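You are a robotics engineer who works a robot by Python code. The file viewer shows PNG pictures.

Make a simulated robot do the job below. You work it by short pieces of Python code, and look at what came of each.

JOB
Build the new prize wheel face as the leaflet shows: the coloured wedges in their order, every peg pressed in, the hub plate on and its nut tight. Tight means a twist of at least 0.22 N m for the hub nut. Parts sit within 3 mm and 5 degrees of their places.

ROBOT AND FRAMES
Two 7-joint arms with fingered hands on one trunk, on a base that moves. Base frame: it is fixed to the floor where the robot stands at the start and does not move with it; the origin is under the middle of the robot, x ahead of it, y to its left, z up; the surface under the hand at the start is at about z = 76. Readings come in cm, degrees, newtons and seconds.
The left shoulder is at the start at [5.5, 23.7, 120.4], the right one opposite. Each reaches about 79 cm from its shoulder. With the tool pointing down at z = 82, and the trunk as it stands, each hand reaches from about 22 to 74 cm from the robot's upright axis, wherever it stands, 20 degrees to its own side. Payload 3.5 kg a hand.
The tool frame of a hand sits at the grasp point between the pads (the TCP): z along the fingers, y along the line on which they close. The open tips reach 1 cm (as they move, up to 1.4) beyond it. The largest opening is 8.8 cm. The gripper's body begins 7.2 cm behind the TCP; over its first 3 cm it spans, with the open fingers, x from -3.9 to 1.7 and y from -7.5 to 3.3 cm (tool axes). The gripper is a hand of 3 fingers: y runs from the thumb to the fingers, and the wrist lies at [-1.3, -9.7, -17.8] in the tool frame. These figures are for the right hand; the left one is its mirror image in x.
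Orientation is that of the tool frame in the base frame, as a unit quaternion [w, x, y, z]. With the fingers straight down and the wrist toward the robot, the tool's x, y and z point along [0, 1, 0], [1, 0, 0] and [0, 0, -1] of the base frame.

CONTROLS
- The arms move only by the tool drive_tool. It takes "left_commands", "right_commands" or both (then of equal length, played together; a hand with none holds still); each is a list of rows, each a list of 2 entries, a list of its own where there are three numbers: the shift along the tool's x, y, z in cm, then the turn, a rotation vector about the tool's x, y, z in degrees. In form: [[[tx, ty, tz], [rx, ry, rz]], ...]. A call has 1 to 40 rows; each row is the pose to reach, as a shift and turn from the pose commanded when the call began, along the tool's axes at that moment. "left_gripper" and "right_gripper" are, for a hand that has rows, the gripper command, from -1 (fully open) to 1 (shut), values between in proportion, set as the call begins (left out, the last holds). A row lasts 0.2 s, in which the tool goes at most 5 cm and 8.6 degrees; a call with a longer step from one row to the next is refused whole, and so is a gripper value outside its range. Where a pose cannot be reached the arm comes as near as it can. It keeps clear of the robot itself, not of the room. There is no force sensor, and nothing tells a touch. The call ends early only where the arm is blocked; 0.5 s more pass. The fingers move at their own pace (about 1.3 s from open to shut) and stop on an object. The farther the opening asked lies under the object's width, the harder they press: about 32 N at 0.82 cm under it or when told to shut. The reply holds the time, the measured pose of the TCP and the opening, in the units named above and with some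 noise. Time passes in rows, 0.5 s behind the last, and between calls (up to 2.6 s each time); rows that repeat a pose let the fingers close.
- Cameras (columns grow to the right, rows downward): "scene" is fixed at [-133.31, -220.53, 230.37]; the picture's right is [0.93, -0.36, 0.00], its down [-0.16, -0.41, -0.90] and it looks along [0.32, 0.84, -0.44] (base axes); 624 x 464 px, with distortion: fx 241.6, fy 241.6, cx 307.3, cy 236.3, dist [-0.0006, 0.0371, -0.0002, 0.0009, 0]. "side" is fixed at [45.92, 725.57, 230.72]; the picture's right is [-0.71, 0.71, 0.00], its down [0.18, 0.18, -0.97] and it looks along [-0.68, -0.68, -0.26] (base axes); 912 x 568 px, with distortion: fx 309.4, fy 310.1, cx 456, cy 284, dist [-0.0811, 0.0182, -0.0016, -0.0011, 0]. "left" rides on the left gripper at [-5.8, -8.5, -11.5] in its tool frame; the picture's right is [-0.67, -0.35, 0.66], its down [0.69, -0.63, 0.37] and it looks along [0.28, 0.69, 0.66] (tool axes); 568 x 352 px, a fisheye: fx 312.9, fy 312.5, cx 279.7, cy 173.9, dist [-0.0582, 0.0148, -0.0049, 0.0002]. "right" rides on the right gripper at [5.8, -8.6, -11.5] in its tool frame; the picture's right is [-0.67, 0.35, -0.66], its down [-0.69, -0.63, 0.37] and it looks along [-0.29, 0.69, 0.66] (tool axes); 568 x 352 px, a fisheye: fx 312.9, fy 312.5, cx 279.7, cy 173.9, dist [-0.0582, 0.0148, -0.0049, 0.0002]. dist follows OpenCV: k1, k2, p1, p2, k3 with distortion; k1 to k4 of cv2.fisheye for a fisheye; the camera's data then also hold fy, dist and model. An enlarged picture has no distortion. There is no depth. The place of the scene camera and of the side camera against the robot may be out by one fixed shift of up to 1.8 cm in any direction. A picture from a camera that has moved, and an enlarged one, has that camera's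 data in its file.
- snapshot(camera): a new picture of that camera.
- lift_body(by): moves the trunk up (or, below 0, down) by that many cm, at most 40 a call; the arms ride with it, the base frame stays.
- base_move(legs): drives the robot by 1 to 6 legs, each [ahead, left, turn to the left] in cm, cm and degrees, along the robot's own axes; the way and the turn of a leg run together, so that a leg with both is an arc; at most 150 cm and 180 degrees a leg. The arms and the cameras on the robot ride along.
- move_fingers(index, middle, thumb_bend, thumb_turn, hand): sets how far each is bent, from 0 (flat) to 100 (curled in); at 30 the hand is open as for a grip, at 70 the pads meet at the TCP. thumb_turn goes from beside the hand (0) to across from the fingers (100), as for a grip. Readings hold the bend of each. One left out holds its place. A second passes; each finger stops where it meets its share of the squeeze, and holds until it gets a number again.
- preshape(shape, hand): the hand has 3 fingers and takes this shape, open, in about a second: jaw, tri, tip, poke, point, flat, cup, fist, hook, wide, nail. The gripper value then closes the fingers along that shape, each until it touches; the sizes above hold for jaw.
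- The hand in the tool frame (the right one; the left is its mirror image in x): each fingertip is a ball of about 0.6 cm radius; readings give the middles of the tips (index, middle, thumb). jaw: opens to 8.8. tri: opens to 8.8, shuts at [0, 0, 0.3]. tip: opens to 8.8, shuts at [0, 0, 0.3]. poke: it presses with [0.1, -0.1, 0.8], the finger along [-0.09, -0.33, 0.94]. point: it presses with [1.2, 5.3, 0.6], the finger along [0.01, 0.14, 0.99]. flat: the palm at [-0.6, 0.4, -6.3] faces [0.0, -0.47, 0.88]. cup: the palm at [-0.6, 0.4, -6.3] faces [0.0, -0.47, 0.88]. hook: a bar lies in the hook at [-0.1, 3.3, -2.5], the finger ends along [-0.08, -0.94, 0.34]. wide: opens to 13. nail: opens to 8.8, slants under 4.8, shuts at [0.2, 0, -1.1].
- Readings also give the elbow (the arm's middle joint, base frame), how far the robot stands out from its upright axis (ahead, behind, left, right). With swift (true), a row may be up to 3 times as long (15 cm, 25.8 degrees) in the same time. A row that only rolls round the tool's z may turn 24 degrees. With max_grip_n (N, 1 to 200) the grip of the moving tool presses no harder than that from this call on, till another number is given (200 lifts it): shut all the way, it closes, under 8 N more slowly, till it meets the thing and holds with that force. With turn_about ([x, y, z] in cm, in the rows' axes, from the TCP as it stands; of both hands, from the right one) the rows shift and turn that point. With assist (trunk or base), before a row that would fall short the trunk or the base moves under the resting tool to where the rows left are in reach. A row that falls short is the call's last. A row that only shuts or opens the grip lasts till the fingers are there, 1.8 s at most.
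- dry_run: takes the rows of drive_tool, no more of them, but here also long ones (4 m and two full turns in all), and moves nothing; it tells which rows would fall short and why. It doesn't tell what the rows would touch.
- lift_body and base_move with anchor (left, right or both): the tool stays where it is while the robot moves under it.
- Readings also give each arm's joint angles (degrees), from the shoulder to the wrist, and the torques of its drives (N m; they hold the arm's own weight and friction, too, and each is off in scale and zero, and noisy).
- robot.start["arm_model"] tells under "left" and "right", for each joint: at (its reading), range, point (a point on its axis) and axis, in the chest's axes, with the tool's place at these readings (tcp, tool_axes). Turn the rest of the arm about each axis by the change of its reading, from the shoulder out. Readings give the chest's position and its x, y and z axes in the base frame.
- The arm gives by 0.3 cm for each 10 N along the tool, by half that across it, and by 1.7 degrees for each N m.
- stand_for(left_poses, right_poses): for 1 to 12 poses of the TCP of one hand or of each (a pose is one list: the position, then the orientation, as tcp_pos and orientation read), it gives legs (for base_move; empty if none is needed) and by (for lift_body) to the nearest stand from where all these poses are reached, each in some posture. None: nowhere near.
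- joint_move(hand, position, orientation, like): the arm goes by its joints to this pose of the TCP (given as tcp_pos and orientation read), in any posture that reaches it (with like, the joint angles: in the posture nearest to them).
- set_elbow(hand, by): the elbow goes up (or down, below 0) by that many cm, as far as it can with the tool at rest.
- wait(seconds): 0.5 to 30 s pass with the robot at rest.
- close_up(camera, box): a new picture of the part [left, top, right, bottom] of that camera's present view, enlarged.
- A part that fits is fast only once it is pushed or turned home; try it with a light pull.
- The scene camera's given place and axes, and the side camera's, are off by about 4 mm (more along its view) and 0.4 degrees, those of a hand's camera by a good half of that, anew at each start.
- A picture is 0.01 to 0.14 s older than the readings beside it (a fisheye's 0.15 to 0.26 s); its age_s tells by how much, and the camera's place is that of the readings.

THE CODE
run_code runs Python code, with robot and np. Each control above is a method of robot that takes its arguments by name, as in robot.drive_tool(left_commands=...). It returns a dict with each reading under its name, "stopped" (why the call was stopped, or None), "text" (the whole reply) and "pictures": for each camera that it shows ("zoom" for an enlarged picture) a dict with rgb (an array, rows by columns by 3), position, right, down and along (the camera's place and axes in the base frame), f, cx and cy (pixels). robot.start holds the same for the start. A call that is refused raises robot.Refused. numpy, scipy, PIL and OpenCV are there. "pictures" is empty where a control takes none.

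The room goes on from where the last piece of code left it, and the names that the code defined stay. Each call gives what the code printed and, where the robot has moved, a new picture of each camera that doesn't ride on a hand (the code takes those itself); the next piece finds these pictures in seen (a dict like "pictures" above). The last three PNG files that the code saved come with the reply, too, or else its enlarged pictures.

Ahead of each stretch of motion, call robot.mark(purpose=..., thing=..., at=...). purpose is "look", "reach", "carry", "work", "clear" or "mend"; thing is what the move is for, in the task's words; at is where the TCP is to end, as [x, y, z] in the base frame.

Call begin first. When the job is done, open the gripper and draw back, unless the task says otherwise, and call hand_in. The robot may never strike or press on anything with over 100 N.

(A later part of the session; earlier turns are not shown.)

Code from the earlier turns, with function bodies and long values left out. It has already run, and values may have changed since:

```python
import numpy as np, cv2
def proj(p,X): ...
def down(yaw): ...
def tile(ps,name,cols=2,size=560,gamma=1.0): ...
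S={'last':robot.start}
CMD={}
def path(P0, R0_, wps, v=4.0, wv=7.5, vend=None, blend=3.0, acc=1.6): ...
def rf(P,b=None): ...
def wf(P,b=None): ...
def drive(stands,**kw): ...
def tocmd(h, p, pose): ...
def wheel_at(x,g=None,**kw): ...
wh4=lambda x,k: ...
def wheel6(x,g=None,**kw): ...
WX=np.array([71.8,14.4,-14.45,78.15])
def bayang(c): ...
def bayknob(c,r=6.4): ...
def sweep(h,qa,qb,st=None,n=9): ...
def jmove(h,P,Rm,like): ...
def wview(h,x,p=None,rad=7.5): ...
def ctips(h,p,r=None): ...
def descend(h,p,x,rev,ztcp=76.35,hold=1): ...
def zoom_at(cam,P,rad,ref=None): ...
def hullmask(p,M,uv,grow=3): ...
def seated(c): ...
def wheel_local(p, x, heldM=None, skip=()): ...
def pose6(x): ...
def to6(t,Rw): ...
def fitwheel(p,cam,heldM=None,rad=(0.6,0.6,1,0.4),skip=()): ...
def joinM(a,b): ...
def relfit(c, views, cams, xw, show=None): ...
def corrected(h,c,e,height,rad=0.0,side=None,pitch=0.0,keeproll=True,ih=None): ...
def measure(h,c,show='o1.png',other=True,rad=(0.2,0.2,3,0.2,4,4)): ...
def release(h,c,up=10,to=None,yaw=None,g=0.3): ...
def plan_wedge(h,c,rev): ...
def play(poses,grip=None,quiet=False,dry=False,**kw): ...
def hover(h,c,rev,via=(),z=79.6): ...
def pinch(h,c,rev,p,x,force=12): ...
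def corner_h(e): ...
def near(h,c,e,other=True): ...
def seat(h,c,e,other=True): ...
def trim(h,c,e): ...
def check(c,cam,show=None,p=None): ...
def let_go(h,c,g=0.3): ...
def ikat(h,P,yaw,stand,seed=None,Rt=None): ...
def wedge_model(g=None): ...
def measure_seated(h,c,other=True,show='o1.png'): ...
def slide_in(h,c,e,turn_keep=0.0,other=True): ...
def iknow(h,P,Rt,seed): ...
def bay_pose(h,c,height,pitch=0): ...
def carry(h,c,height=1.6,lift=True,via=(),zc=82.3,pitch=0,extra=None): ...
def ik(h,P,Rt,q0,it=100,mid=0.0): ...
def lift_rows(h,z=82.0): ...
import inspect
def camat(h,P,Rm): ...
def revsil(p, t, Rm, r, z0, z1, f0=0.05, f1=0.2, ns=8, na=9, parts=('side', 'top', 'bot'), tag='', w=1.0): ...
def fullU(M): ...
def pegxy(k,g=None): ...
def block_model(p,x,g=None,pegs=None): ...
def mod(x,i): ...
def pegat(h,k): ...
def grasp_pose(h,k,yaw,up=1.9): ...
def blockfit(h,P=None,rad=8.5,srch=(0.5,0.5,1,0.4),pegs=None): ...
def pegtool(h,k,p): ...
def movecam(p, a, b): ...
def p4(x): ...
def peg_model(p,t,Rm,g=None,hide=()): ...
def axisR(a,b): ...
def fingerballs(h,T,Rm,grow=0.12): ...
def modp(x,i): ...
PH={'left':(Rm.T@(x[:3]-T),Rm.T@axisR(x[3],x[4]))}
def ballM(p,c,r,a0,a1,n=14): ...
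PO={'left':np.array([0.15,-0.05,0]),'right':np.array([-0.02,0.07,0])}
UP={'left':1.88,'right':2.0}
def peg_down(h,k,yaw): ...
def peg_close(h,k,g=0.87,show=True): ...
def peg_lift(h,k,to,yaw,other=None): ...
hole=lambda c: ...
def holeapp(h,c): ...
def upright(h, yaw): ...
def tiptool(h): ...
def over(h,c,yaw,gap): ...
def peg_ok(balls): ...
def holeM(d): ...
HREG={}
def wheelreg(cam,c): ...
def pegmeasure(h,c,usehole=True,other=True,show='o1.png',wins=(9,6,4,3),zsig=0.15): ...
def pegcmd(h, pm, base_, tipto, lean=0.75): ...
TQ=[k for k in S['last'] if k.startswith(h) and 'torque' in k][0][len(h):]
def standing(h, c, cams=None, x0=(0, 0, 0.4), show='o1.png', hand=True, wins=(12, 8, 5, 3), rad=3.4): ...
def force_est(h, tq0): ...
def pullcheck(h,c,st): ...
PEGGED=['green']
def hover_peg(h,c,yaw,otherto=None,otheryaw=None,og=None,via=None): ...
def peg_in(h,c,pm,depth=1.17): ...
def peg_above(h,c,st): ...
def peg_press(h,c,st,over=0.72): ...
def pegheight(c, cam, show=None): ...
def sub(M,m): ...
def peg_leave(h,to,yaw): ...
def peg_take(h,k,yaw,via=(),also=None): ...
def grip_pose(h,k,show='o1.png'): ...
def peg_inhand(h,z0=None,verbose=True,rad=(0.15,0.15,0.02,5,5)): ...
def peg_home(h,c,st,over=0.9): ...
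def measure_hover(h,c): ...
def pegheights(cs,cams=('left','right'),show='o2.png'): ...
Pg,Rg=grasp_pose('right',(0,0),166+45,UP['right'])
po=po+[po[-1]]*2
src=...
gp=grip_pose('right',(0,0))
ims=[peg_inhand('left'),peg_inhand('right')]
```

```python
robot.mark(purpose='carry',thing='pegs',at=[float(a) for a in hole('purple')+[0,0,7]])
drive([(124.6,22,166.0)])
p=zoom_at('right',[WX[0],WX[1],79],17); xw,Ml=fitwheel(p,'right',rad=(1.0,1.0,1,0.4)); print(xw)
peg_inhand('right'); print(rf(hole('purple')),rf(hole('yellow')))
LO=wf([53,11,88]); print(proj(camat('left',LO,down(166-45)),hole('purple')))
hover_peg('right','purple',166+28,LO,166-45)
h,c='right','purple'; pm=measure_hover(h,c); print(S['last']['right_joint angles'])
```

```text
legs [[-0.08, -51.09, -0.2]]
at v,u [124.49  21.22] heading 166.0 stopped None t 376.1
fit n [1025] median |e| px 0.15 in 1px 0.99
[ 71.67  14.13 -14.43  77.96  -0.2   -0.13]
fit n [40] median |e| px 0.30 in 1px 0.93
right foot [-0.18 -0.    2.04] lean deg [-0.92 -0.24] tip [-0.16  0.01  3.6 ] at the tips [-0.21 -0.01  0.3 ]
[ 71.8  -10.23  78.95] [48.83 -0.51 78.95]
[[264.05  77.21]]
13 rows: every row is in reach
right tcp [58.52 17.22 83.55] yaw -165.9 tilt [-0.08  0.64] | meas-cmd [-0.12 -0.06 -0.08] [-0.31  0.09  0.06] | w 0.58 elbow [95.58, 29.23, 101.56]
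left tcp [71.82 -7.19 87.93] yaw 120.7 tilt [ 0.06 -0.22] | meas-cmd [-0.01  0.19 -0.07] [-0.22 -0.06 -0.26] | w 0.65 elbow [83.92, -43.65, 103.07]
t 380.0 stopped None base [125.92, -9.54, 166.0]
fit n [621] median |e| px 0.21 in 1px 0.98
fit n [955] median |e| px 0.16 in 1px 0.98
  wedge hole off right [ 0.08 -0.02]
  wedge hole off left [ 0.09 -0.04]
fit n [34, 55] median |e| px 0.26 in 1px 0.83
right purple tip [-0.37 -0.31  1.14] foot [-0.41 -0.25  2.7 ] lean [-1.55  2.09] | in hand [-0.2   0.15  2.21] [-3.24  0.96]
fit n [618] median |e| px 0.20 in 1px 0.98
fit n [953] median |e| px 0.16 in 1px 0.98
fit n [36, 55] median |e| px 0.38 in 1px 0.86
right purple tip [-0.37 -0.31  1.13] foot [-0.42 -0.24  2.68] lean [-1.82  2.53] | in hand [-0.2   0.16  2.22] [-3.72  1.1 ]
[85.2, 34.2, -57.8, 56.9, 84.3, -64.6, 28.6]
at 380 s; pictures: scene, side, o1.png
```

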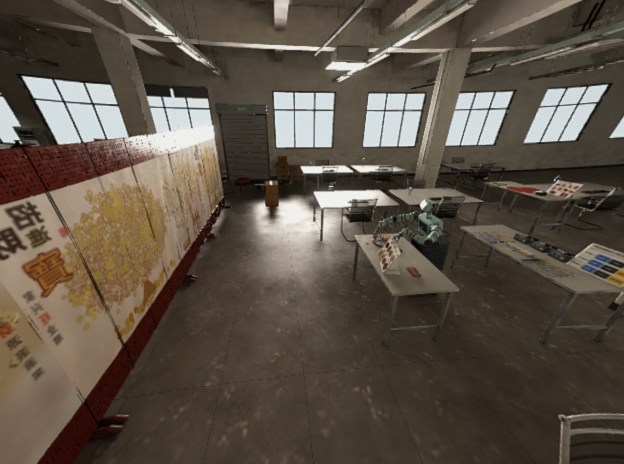

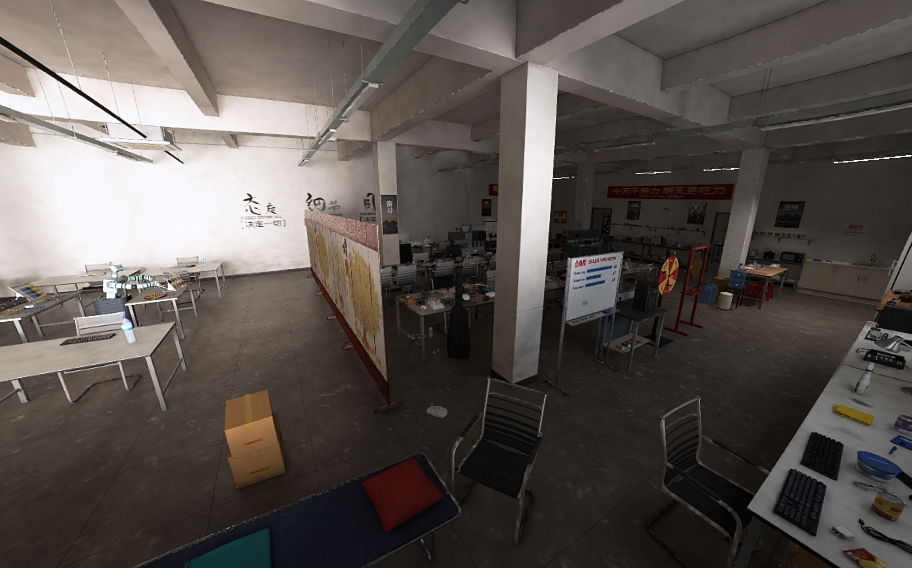

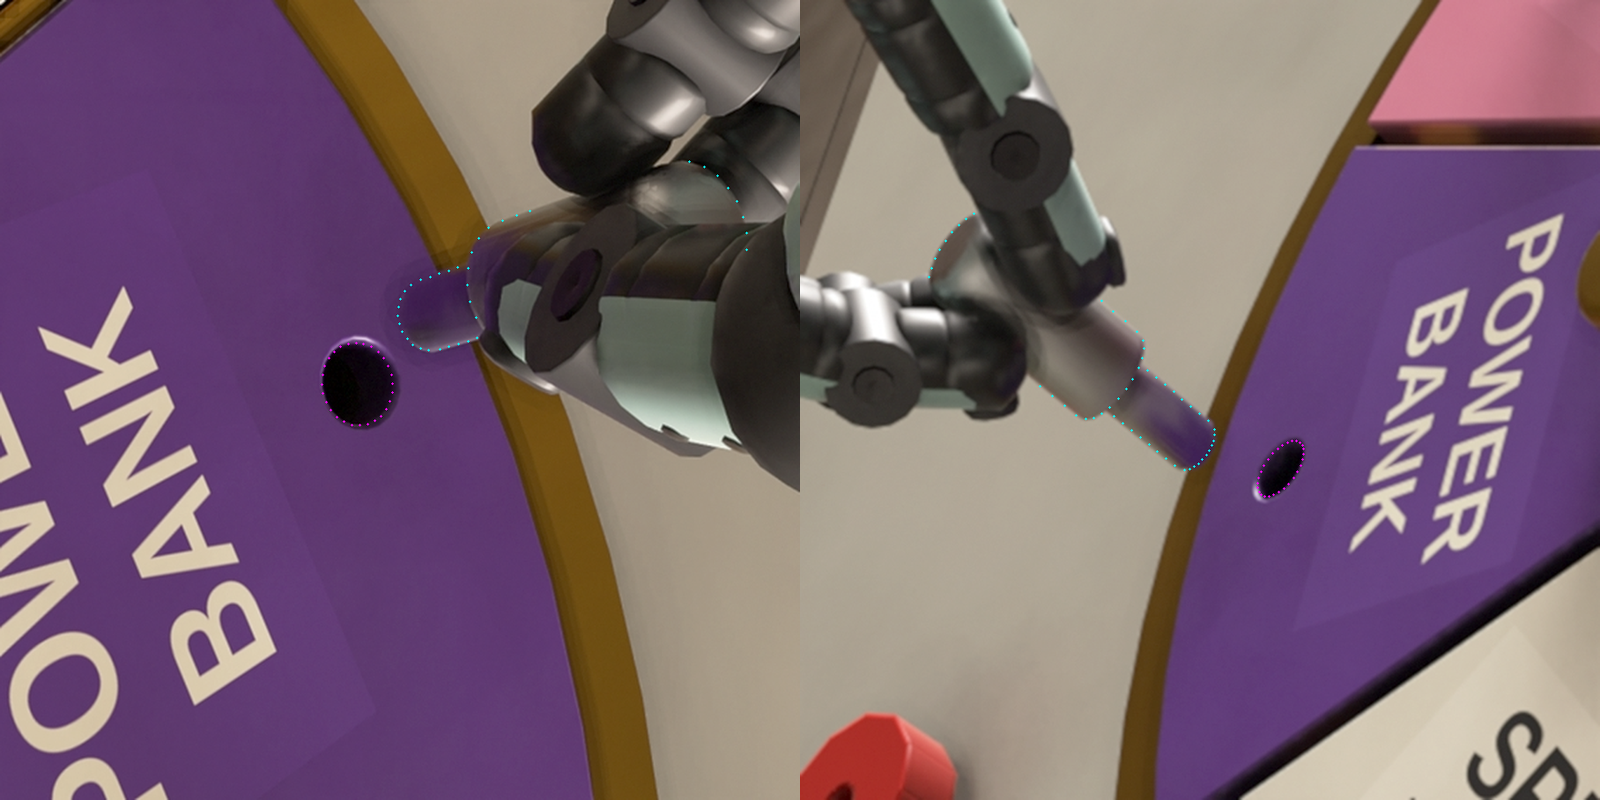

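```python
B0=CMD[h]; off=HREG[h,c]; a_=pegcmd(h,pm,B0,np.r_[-0.3*off,0.45]); ps=path(*B0,[a_],v=0.5,vend=0.35); ps+=[ps[-1]]
play({h:ps}); pm=pegmeasure(h,c,usehole=False,wins=(7,5,4,3))
```

```text
right tcp [59.01 17.4  82.76] yaw -165.9 tilt [-1.62  2.58] | meas-cmd [-0.07 -0.08 -0.19] [-0.27  0.27  0.08] | w 0.68 elbow [96.03, 30.14, 101.21]
t 381.0 stopped None base [125.92, -9.54, 166.0]
fit n [601] median |e| px 0.20 in 1px 0.97
fit n [951] median |e| px 0.17 in 1px 0.98
fit n [35, 53] median |e| px 0.38 in 1px 0.82
right purple tip [0.05 0.13 0.35] foot [0.01 0.12 1.91] lean [-1.31 -0.48] | in hand [-0.28  0.08  2.27] [-2.93  2.3 ]
at 381 s; pictures: scene, side, o1.png
```

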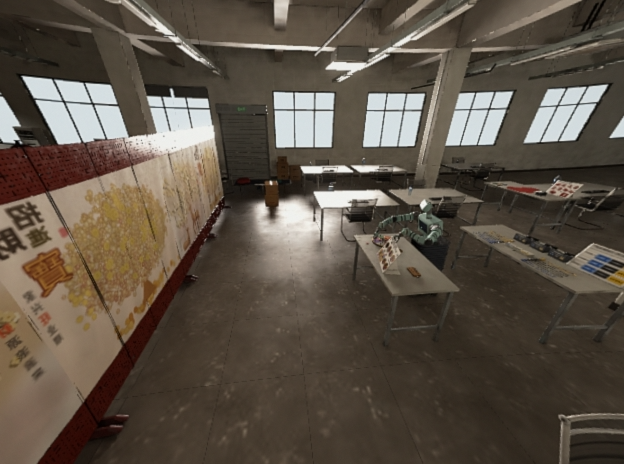

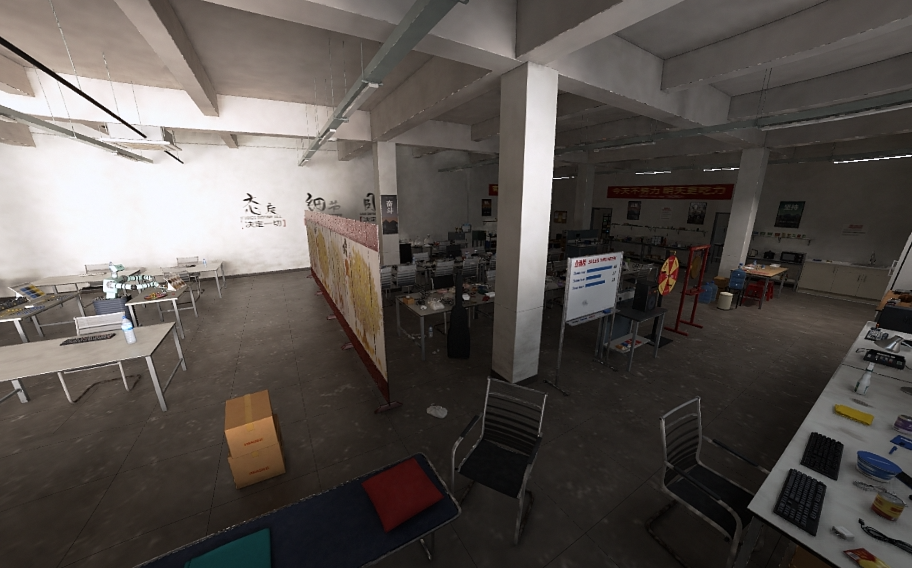

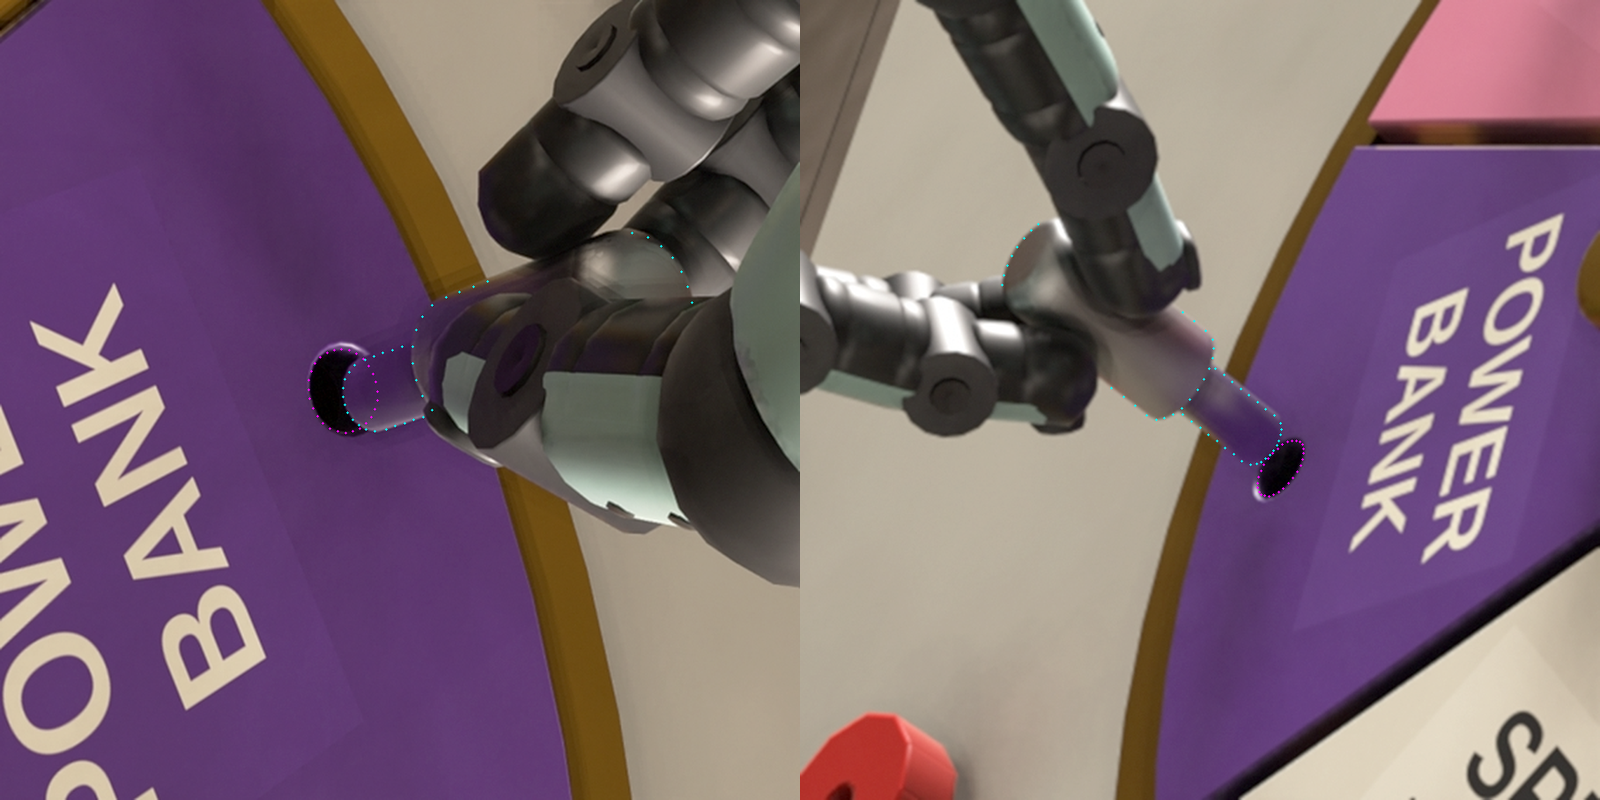

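```python
B0=CMD[h]; a_=pegcmd(h,pm,B0,np.r_[-0.3*off,0.3],lean=0.4); b_=pegcmd(h,pm,B0,np.r_[-0.4*off,-0.5],lean=0.4); d_=pegcmd(h,pm,B0,np.r_[-0.8*off,-1.3],lean=0.4)
ps=[a_,a_]+path(*a_,[b_,d_],v=0.35,vend=0.3,blend=0.1); ps+=[ps[-1]]
play({h:ps}); st=standing(h,c,x0=(0,0,0.6))
```

```text
right tcp [58.86 17.41 81.4 ] yaw -165.9 tilt [-1.93  2.38] | meas-cmd [-0.14  0.02  0.1 ] [-0.28  0.05  0.09] | w 0.8 elbow [95.82, 29.89, 100.4]
t 383.1 stopped None base [125.92, -9.54, 166.0]
fit n [573] median |e| px 0.18 in 1px 0.97
fit n [955] median |e| px 0.17 in 1px 0.97
fit n [19, 29] median |e| px 0.40 in 1px 0.85
purple lean [-0.22  0.58] shoulder 0.745 top [0.01 0.04 3.31] | tool [ 0.24 -0.27  2.81] top in tool [-0.38  0.15 -0.47]
at 383 s; pictures: scene, side, o1.png
```

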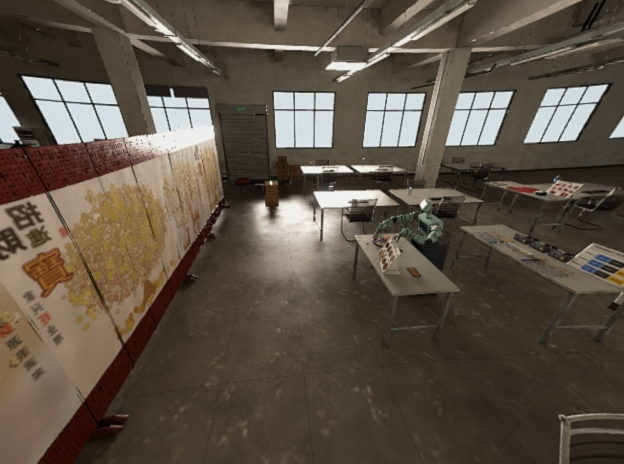

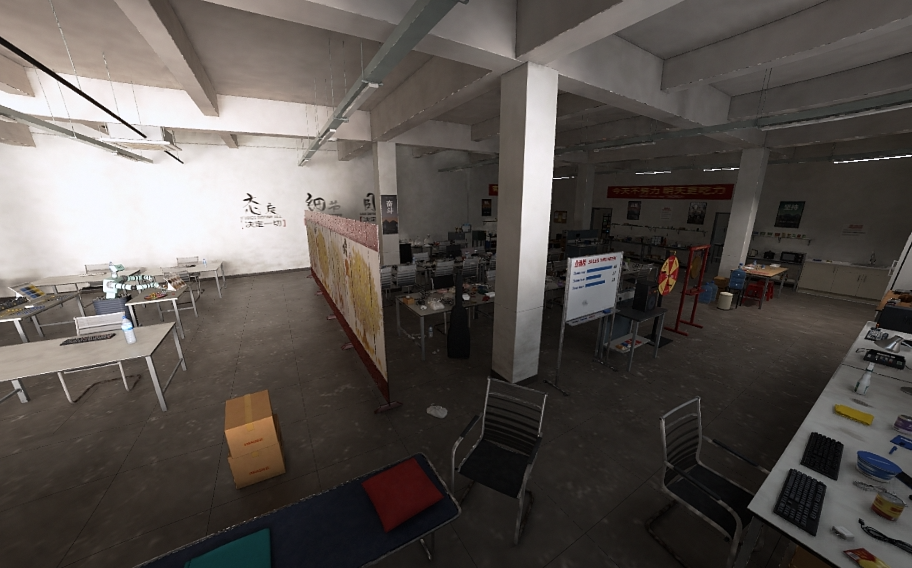

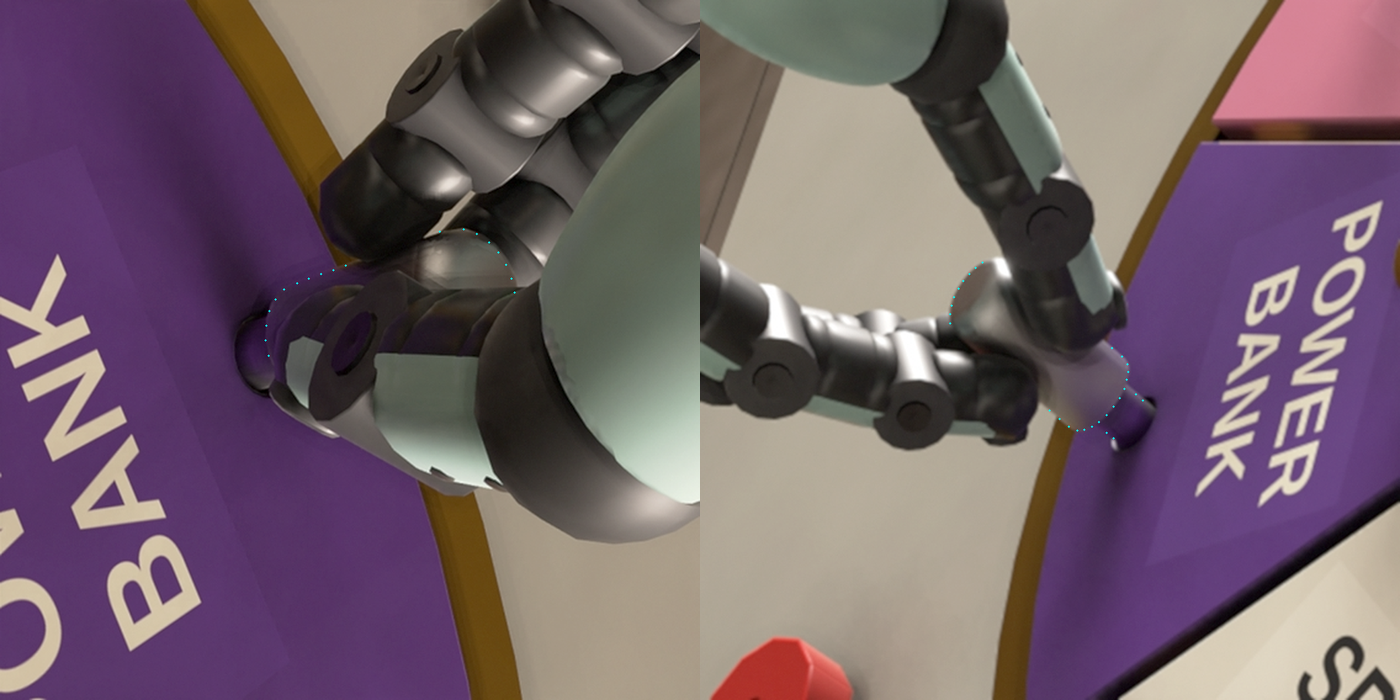

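```python
st=peg_home(h,c,st)
```

```text
fit n [629] median |e| px 0.24 in 1px 0.95
fit n [942] median |e| px 0.17 in 1px 0.98
fit n [34, 52] median |e| px 0.41 in 1px 0.90
purple lean [0.27 2.21] shoulder 0.8 top [-0.    0.15  3.36] | tool [0.18 0.18 4.64] top in tool [-0.01  0.18  1.29]
right tcp [58.4  18.04 82.19] yaw -165.9 tilt [-0.19 -0.43] | meas-cmd [-0.21 -0.17  0.55] [-0.43  0.19  0.05] | w 0.0 elbow [95.9, 29.46, 100.9]
t 388.2 stopped None base [125.92, -9.54, 166.0]
force [-6.35 -1.23 11.86] [[0.71, 0.0, 0.32], [-0.89, 0.09, 0.43], [0.06, 0.28, -0.03]]
fit n [587] median |e| px 0.15 in 1px 0.96
fit n [934] median |e| px 0.17 in 1px 0.98
fit n [33, 32] median |e| px 0.36 in 1px 0.83
purple lean [0.24 0.17] shoulder -0.017 top [ 0.01 -0.01  2.54] | tool [-0.12  0.27  3.55] top in tool [ 0.29 -0.06  1.  ]
at 388 s; pictures: scene, side, o2.png, o1.png
```

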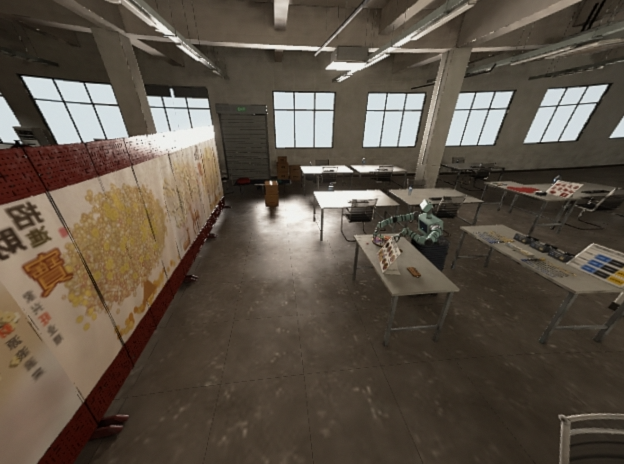

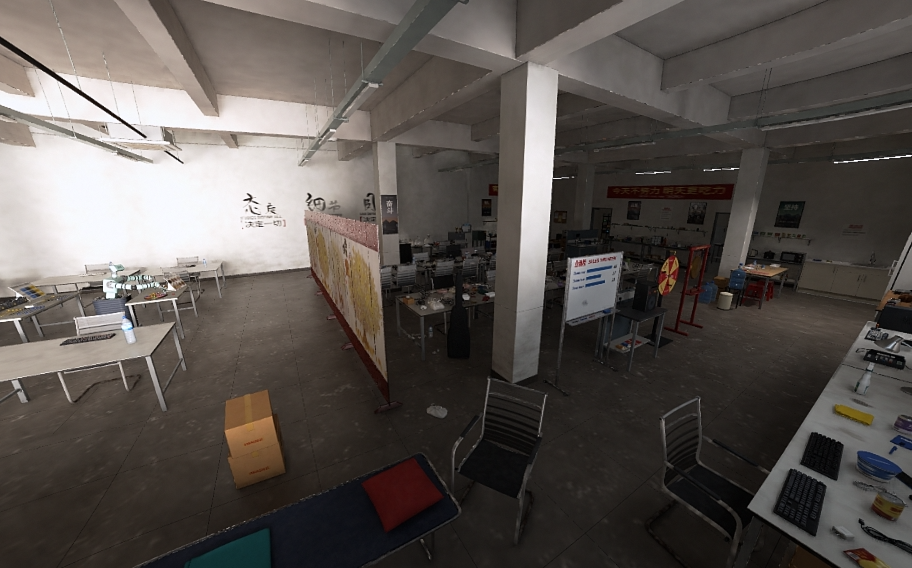

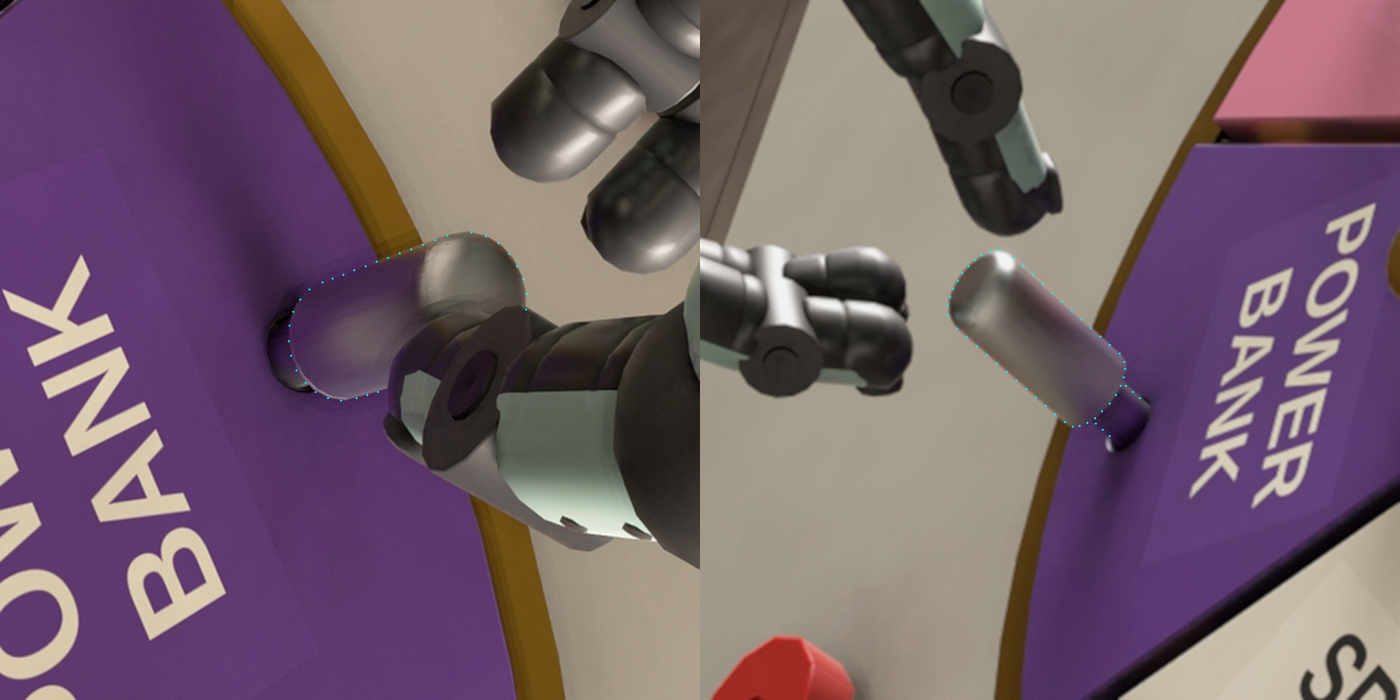

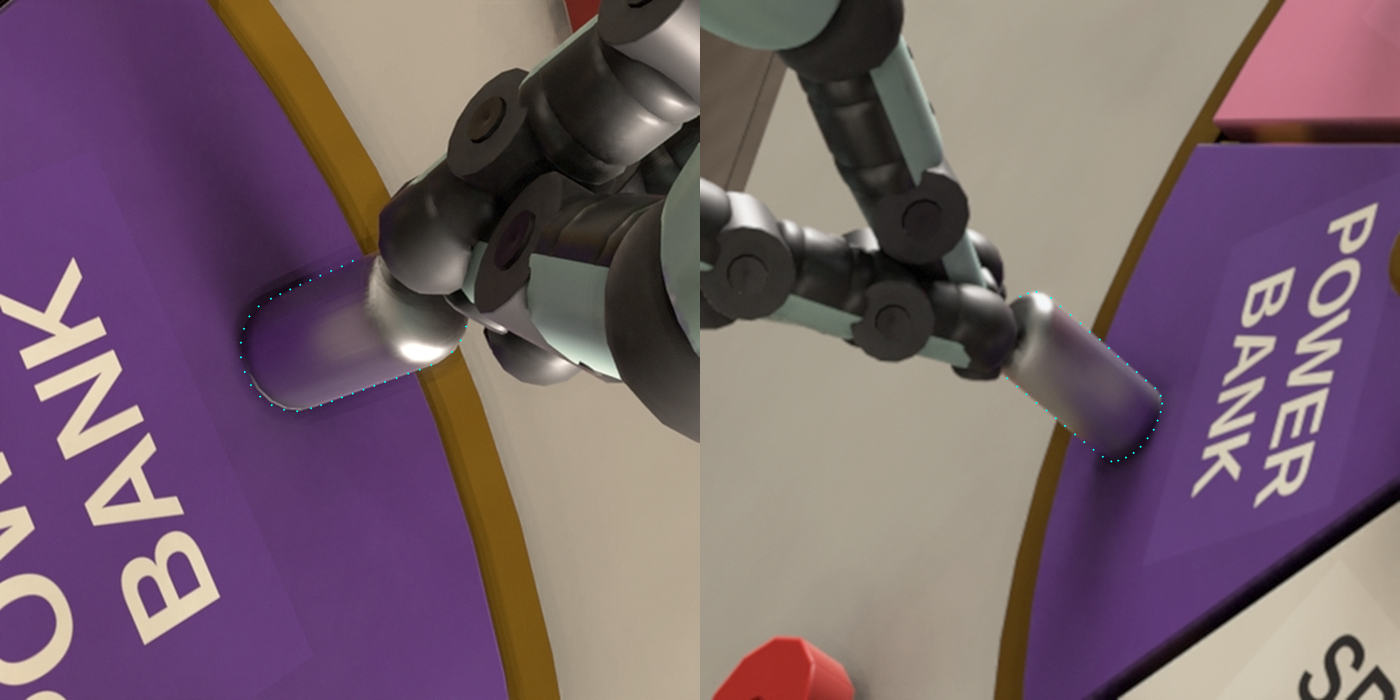

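```python
def press_more(h,c,dz=0.35,lat=(0,0)):
    B0=CMD[h]; d=np.r_[lat,-dz]; ps=[(B0[0]+0.55*d,B0[1]),(B0[0]+d,B0[1])]; ps+=[ps[-1]]; tq0=np.array(S['last'][h+TQ])
    play({h:ps}); print(force_est(h,tq0),S['last'][h+'_fingertips']); return standing(h,c,x0=(0,0,0.0))
st=press_more(h,c,0.38)
```

```text
right tcp [58.43 17.93 82.08] yaw -165.9 tilt [-0.44 -0.38] | meas-cmd [-0.18 -0.28  0.82] [-0.38  0.44  0.13] | w 0.0 elbow [95.76, 29.07, 100.53]
t 389.3 stopped None base [125.92, -9.54, 166.0]
[ 1.5  -1.69  5.84] [[0.57, 0.11, 0.29], [-0.88, 0.22, 0.47], [-0.06, 0.33, 0.04]]
fit n [586] median |e| px 0.16 in 1px 0.97
fit n [942] median |e| px 0.17 in 1px 0.98
fit n [32, 33] median |e| px 0.26 in 1px 0.88
purple lean [-0.87  0.44] shoulder -0.05 top [-0.07  0.03  2.51] | tool [-0.14  0.29  3.53] top in tool [ 0.27 -0.01  1.02]
at 389 s; pictures: scene, side, o1.png
```

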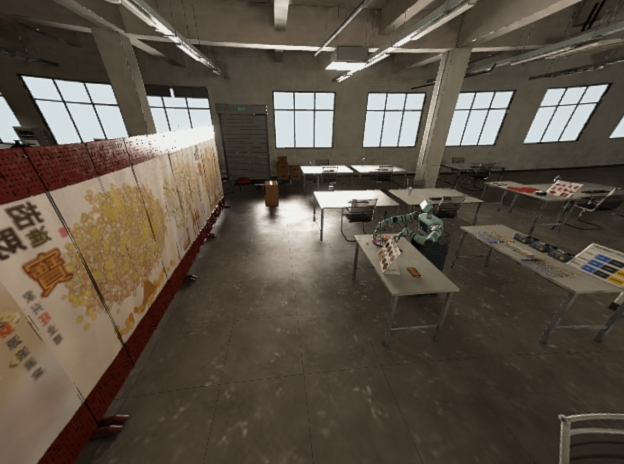

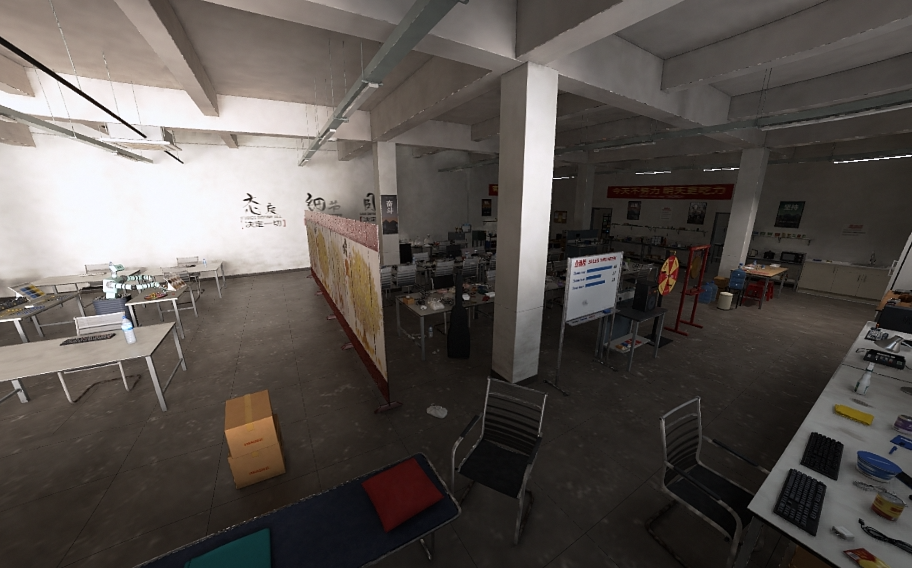

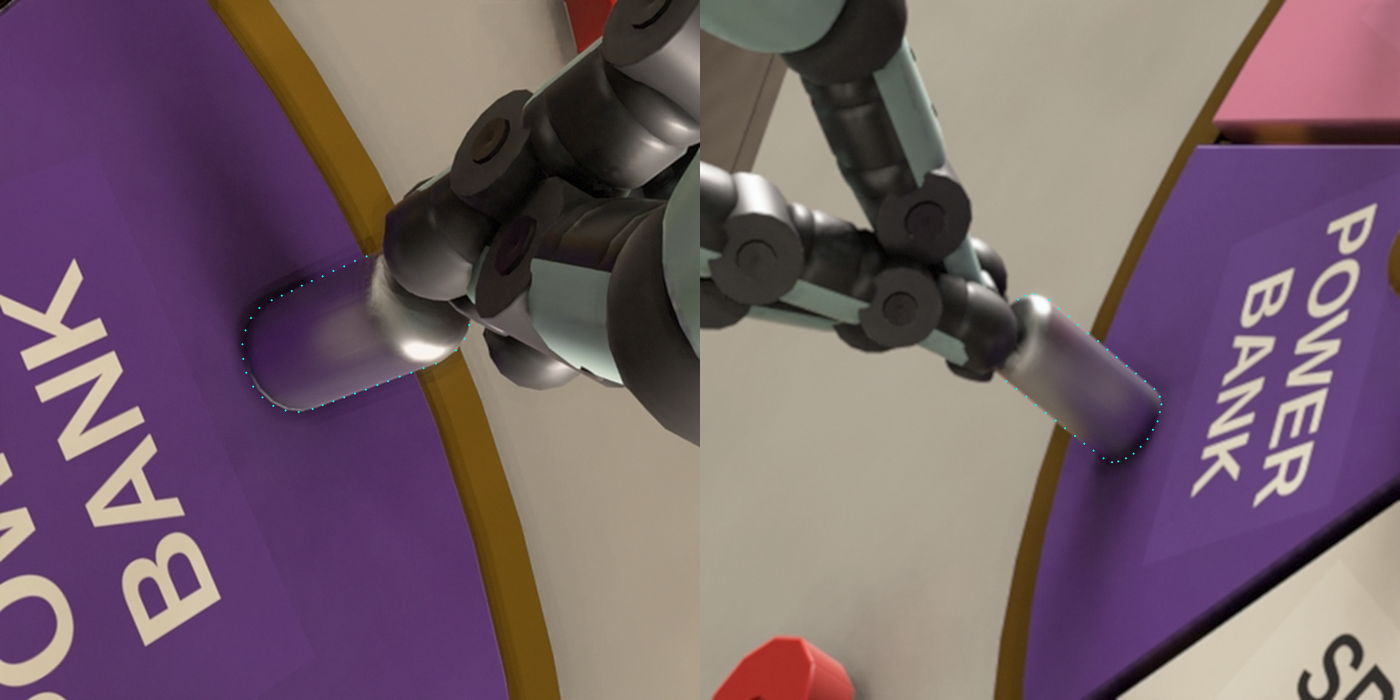

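```python
PEGGED.append('purple')
p=zoom_at('left',[WX[0],WX[1],79],17); xw,Ml=fitwheel(p,'left',rad=(0.7,0.7,1,0.4)); peg_inhand('left')
RO=wf([54,-20,88]); print(proj(camat('right',RO,down(166+62)),hole('yellow')))
hover_peg('left','yellow',166-50,RO,166+62)
h,c='left','yellow'; pm=measure_hover(h,c)
```

```text
fit n [1182] median |e| px 0.20 in 1px 0.96
fit n [44] median |e| px 0.26 in 1px 0.84
left foot [ 0.19 -0.25  1.77] lean deg [1.   1.34] tip [ 0.16 -0.28  3.33] at the tips [ 0.21 -0.21  0.3 ]
[[173.33  46.56]]
15 rows: every row is in reach
left tcp [79.26  3.48 83.47] yaw 115.9 tilt [-1.3   0.52] | meas-cmd [ 0.04  0.17 -0.08] [-0.25 -0.2  -0.12] | w 0.66 elbow [81.65, -34.62, 98.95]
right tcp [78.38 22.92 87.76] yaw -131.9 tilt [-0.12 -0.32] | meas-cmd [ 0.02 -0.01 -0.24] [-0.32  0.12  0.06] | w 0.0 elbow [110.21, 43.52, 103.32]
t 393.5 stopped None base [125.92, -9.54, 166.0]
fit n [889] median |e| px 0.23 in 1px 0.96
fit n [958] median |e| px 0.15 in 1px 0.97
  wedge hole off left [-0.   -0.05]
  wedge hole off right [-0.02 -0.01]
fit n [40, 37] median |e| px 0.47 in 1px 0.75
left yellow tip [0.27 0.49 1.19] foot [0.25 0.49 2.75] lean [-1.    0.02] | in hand [ 0.17 -0.21  1.79] [1.76 1.59]
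fit n [884] median |e| px 0.23 in 1px 0.96
fit n [959] median |e| px 0.16 in 1px 0.97
fit n [41, 38] median |e| px 0.49 in 1px 0.80
left yellow tip [0.26 0.48 1.17] foot [0.23 0.48 2.72] lean [-0.91 -0.04] | in hand [ 0.18 -0.19  1.82] [1.72 1.5 ]
at 394 s; pictures: scene, side, o1.png
```

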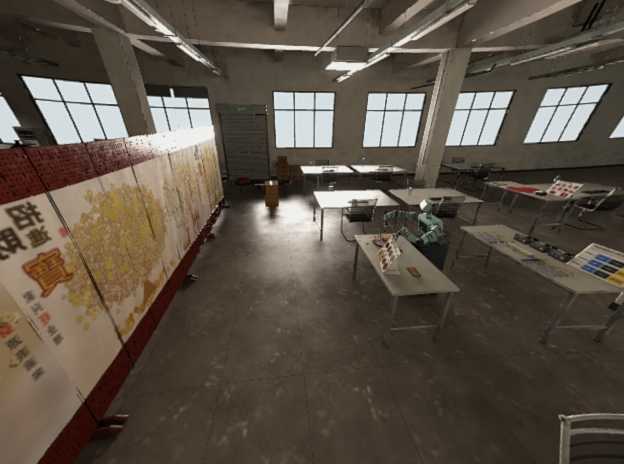

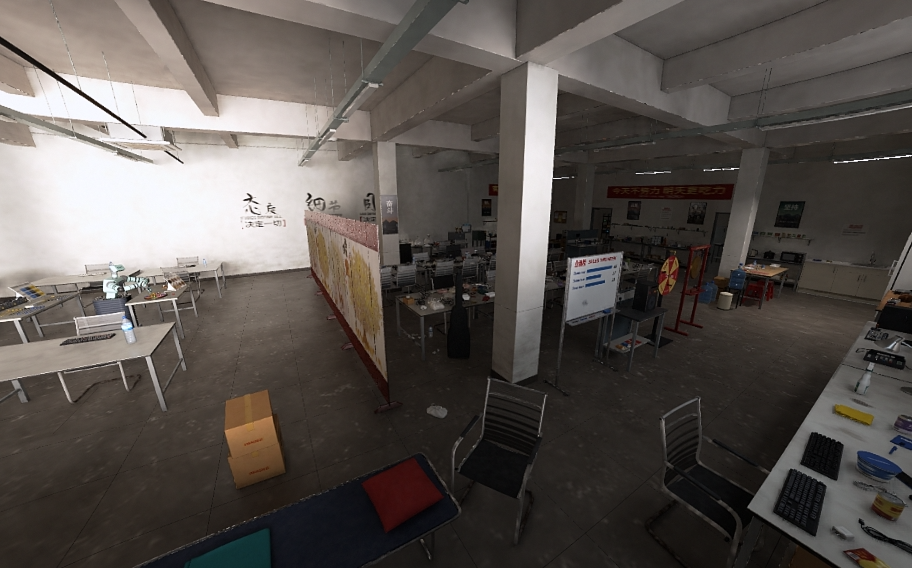

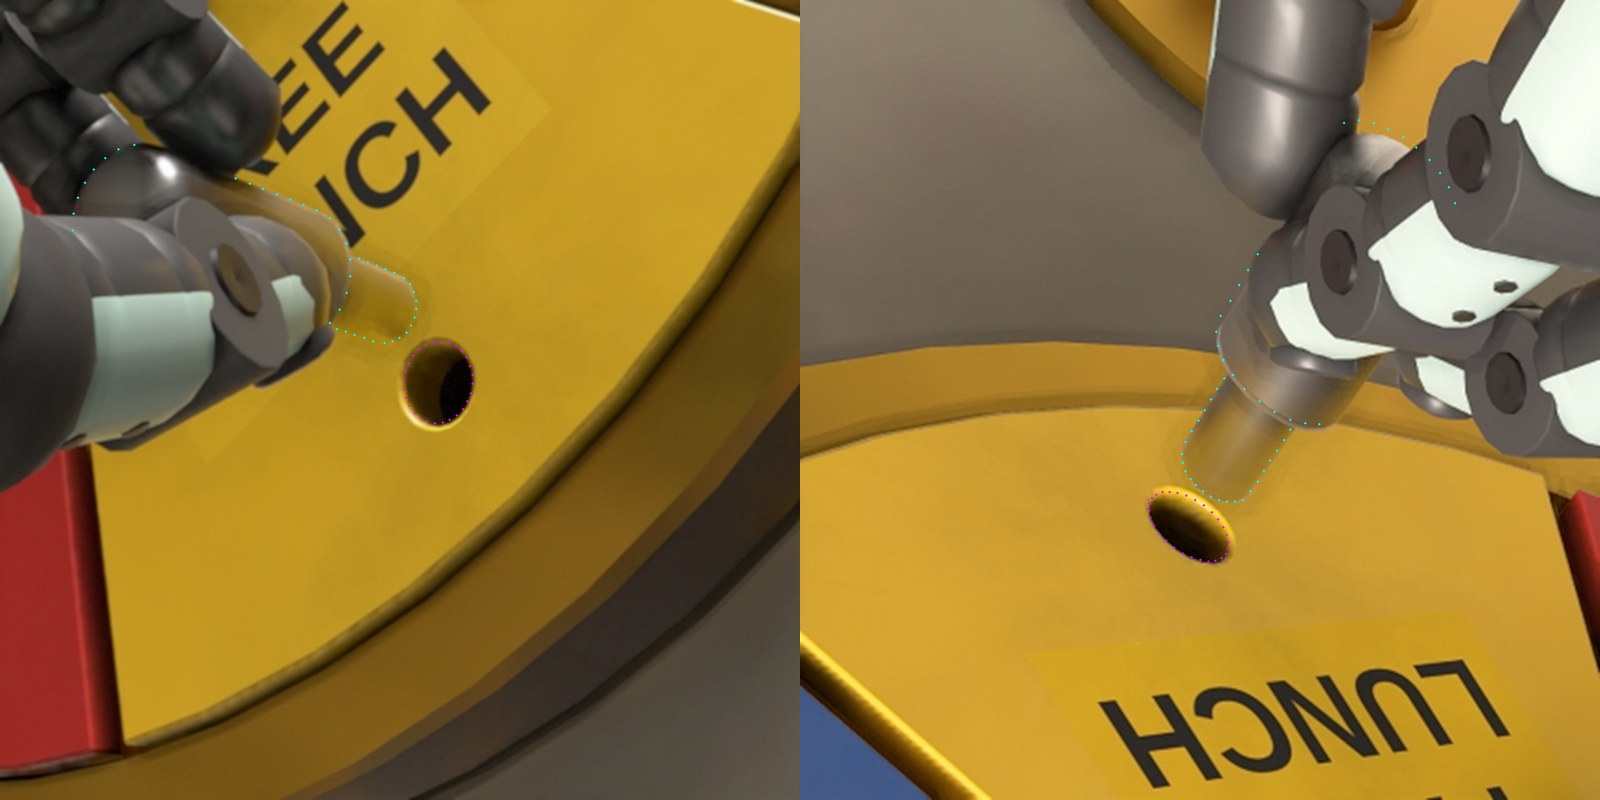

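```python
def peg_near(h,c,pm):
    B0=CMD[h]; off=HREG[h,c]; a_=pegcmd(h,pm,B0,np.r_[-0.3*off,0.5]); ps=path(*B0,[a_],v=0.5,vend=0.35); ps+=[ps[-1]]
    play({h:ps}); return pegmeasure(h,c,usehole=False,wins=(7,5,4,3))
def peg_in2(h,c,pm,depth=1.35):
    B0=CMD[h]; off=HREG[h,c]; C=lambda f,z:pegcmd(h,pm,B0,np.r_[-f*off,z],lean=0.4)
    a_,b_,d_=C(0.3,0.3),C(0.4,-0.5),C(0.8,-depth); ps=[a_]+([a_] if np.hypot(*pm['tip'][:2])>0.1 else [])+path(*a_,[b_,d_],v=0.35,vend=0.3,blend=0.1); ps+=[ps[-1]]
    play({h:ps}); return standing(h,c,x0=(0,0,0.6))
pm=peg_near(h,c,pm)
```

```text
left tcp [79.1   3.05 82.75] yaw 115.9 tilt [-2.16  0.68] | meas-cmd [ 0.09  0.21 -0.14] [-0.06 -0.02 -0.09] | w 0.66 elbow [81.88, -34.91, 98.4]
t 394.6 stopped None base [125.92, -9.54, 166.0]
fit n [877] median |e| px 0.22 in 1px 0.96
fit n [961] median |e| px 0.16 in 1px 0.97
fit n [41, 45] median |e| px 0.41 in 1px 0.81
left yellow tip [-0.   -0.08  0.43] foot [-0.02 -0.06  1.99] lean [-0.73  0.52] | in hand [ 0.19 -0.17  1.86] [1.95 2.42]
at 395 s; pictures: scene, side, o1.png
```

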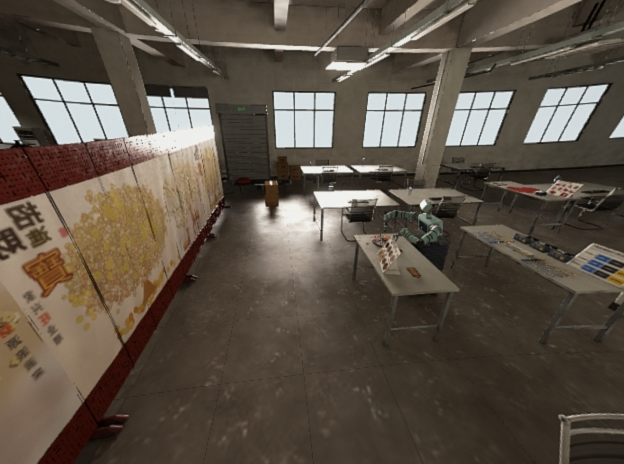

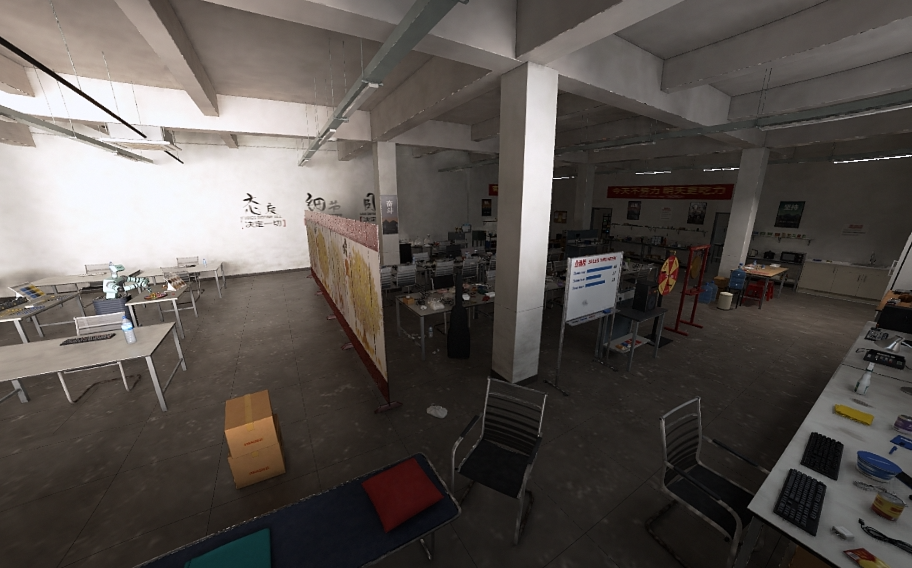

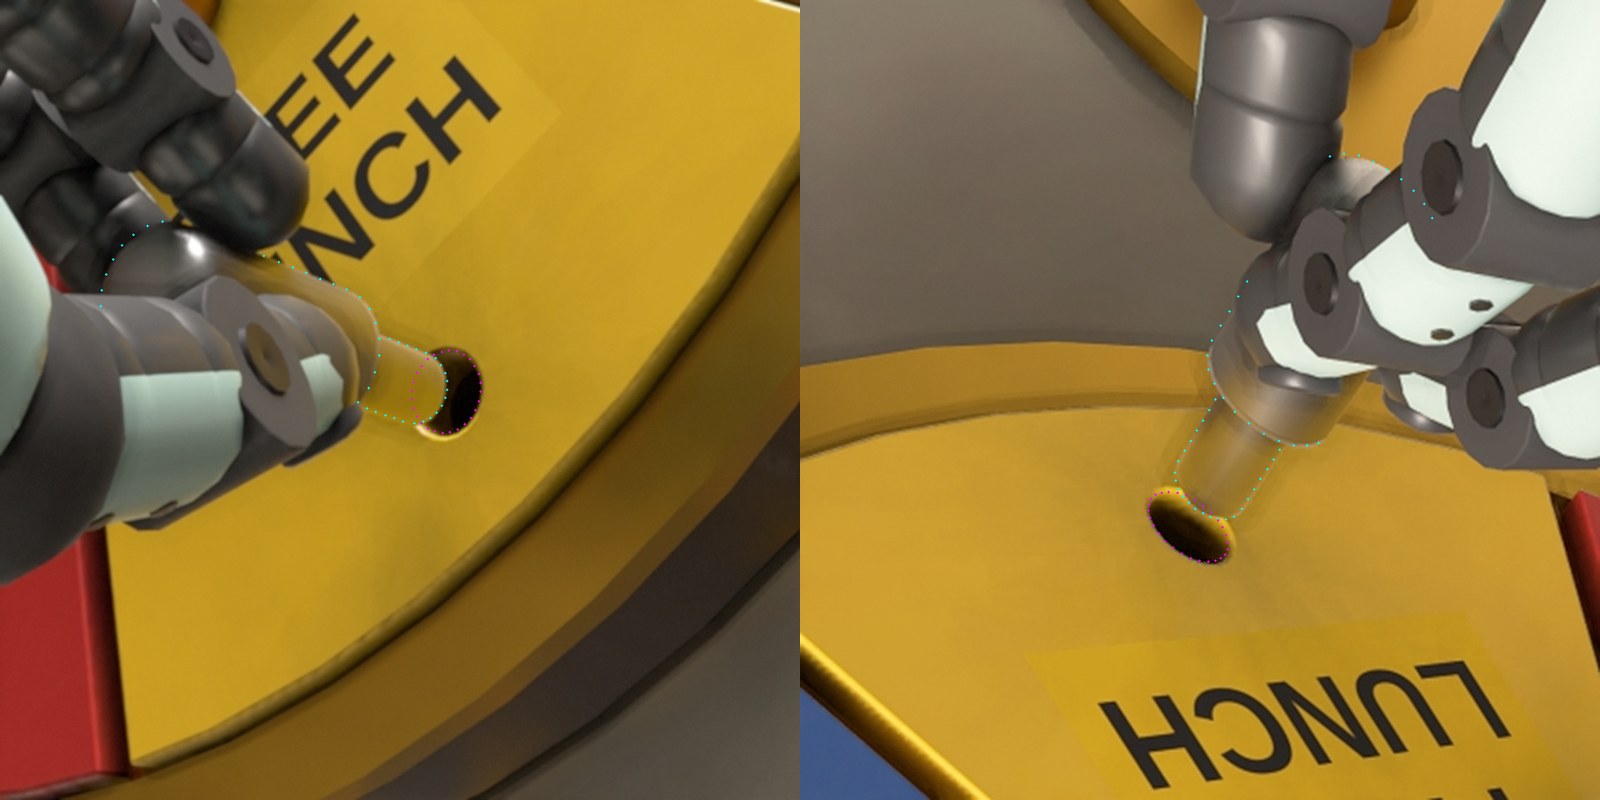

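```python
pm['tip']=pm['tip']+[0,0.02,0]
st=peg_in2(h,c,pm)
if st['x'][2]<0.84 and st['x'][2]>0.3: st=peg_home(h,c,st,over=0.95)
```

```text
left tcp [79.09  2.95 81.05] yaw 115.9 tilt [-2.29  0.77] | meas-cmd [ 0.06  0.05 -0.06] [-0.18 -0.17 -0.09] | w 0.7 elbow [82.63, -35.31, 96.99]
t 396.5 stopped None base [125.92, -9.54, 166.0]
fit n [958] median |e| px 0.23 in 1px 0.95
fit n [939] median |e| px 0.16 in 1px 0.97
fit n [19, 20] median |e| px 0.24 in 1px 0.85
yellow lean [-2.14 -1.6 ] shoulder 0.556 top [-0.16 -0.11  3.11] | tool [0.16 0.18 2.26] top in tool [ 0.43 -0.1  -0.85]
fit n [901] median |e| px 0.22 in 1px 0.95
fit n [965] median |e| px 0.15 in 1px 0.98
fit n [36, 40] median |e| px 0.53 in 1px 0.80
yellow lean [-0.35 -0.01] shoulder 0.57 top [-0.09 -0.04  3.13] | tool [-0.28 -0.02  4.51] top in tool [-0.17 -0.1   1.38]
left tcp [78.83  2.83 82.08] yaw 116.0 tilt [-0.16  0.2 ] | meas-cmd [0.12 0.26 0.75] [0.2  0.16 0.05] | w 0.0 elbow [82.08, -35.3, 98.21]
t 401.2 stopped None base [125.92, -9.54, 166.0]
force [-0.02 -0.37 21.75] [[-0.5, -0.28, 0.03], [0.93, 0.24, 0.23], [0.18, 0.17, 0.07]]
fit n [945] median |e| px 0.22 in 1px 0.94
fit n [959] median |e| px 0.17 in 1px 0.97
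fit n [31, 33] median |e| px 0.33 in 1px 0.77
yellow lean [ 0.11 -0.19] shoulder -0.013 top [-0.06 -0.06  2.55] | tool [-0.2  -0.06  3.13] top in tool [-0.12 -0.06  0.58]
at 401 s; pictures: scene, side, o2.png, o1.png
```

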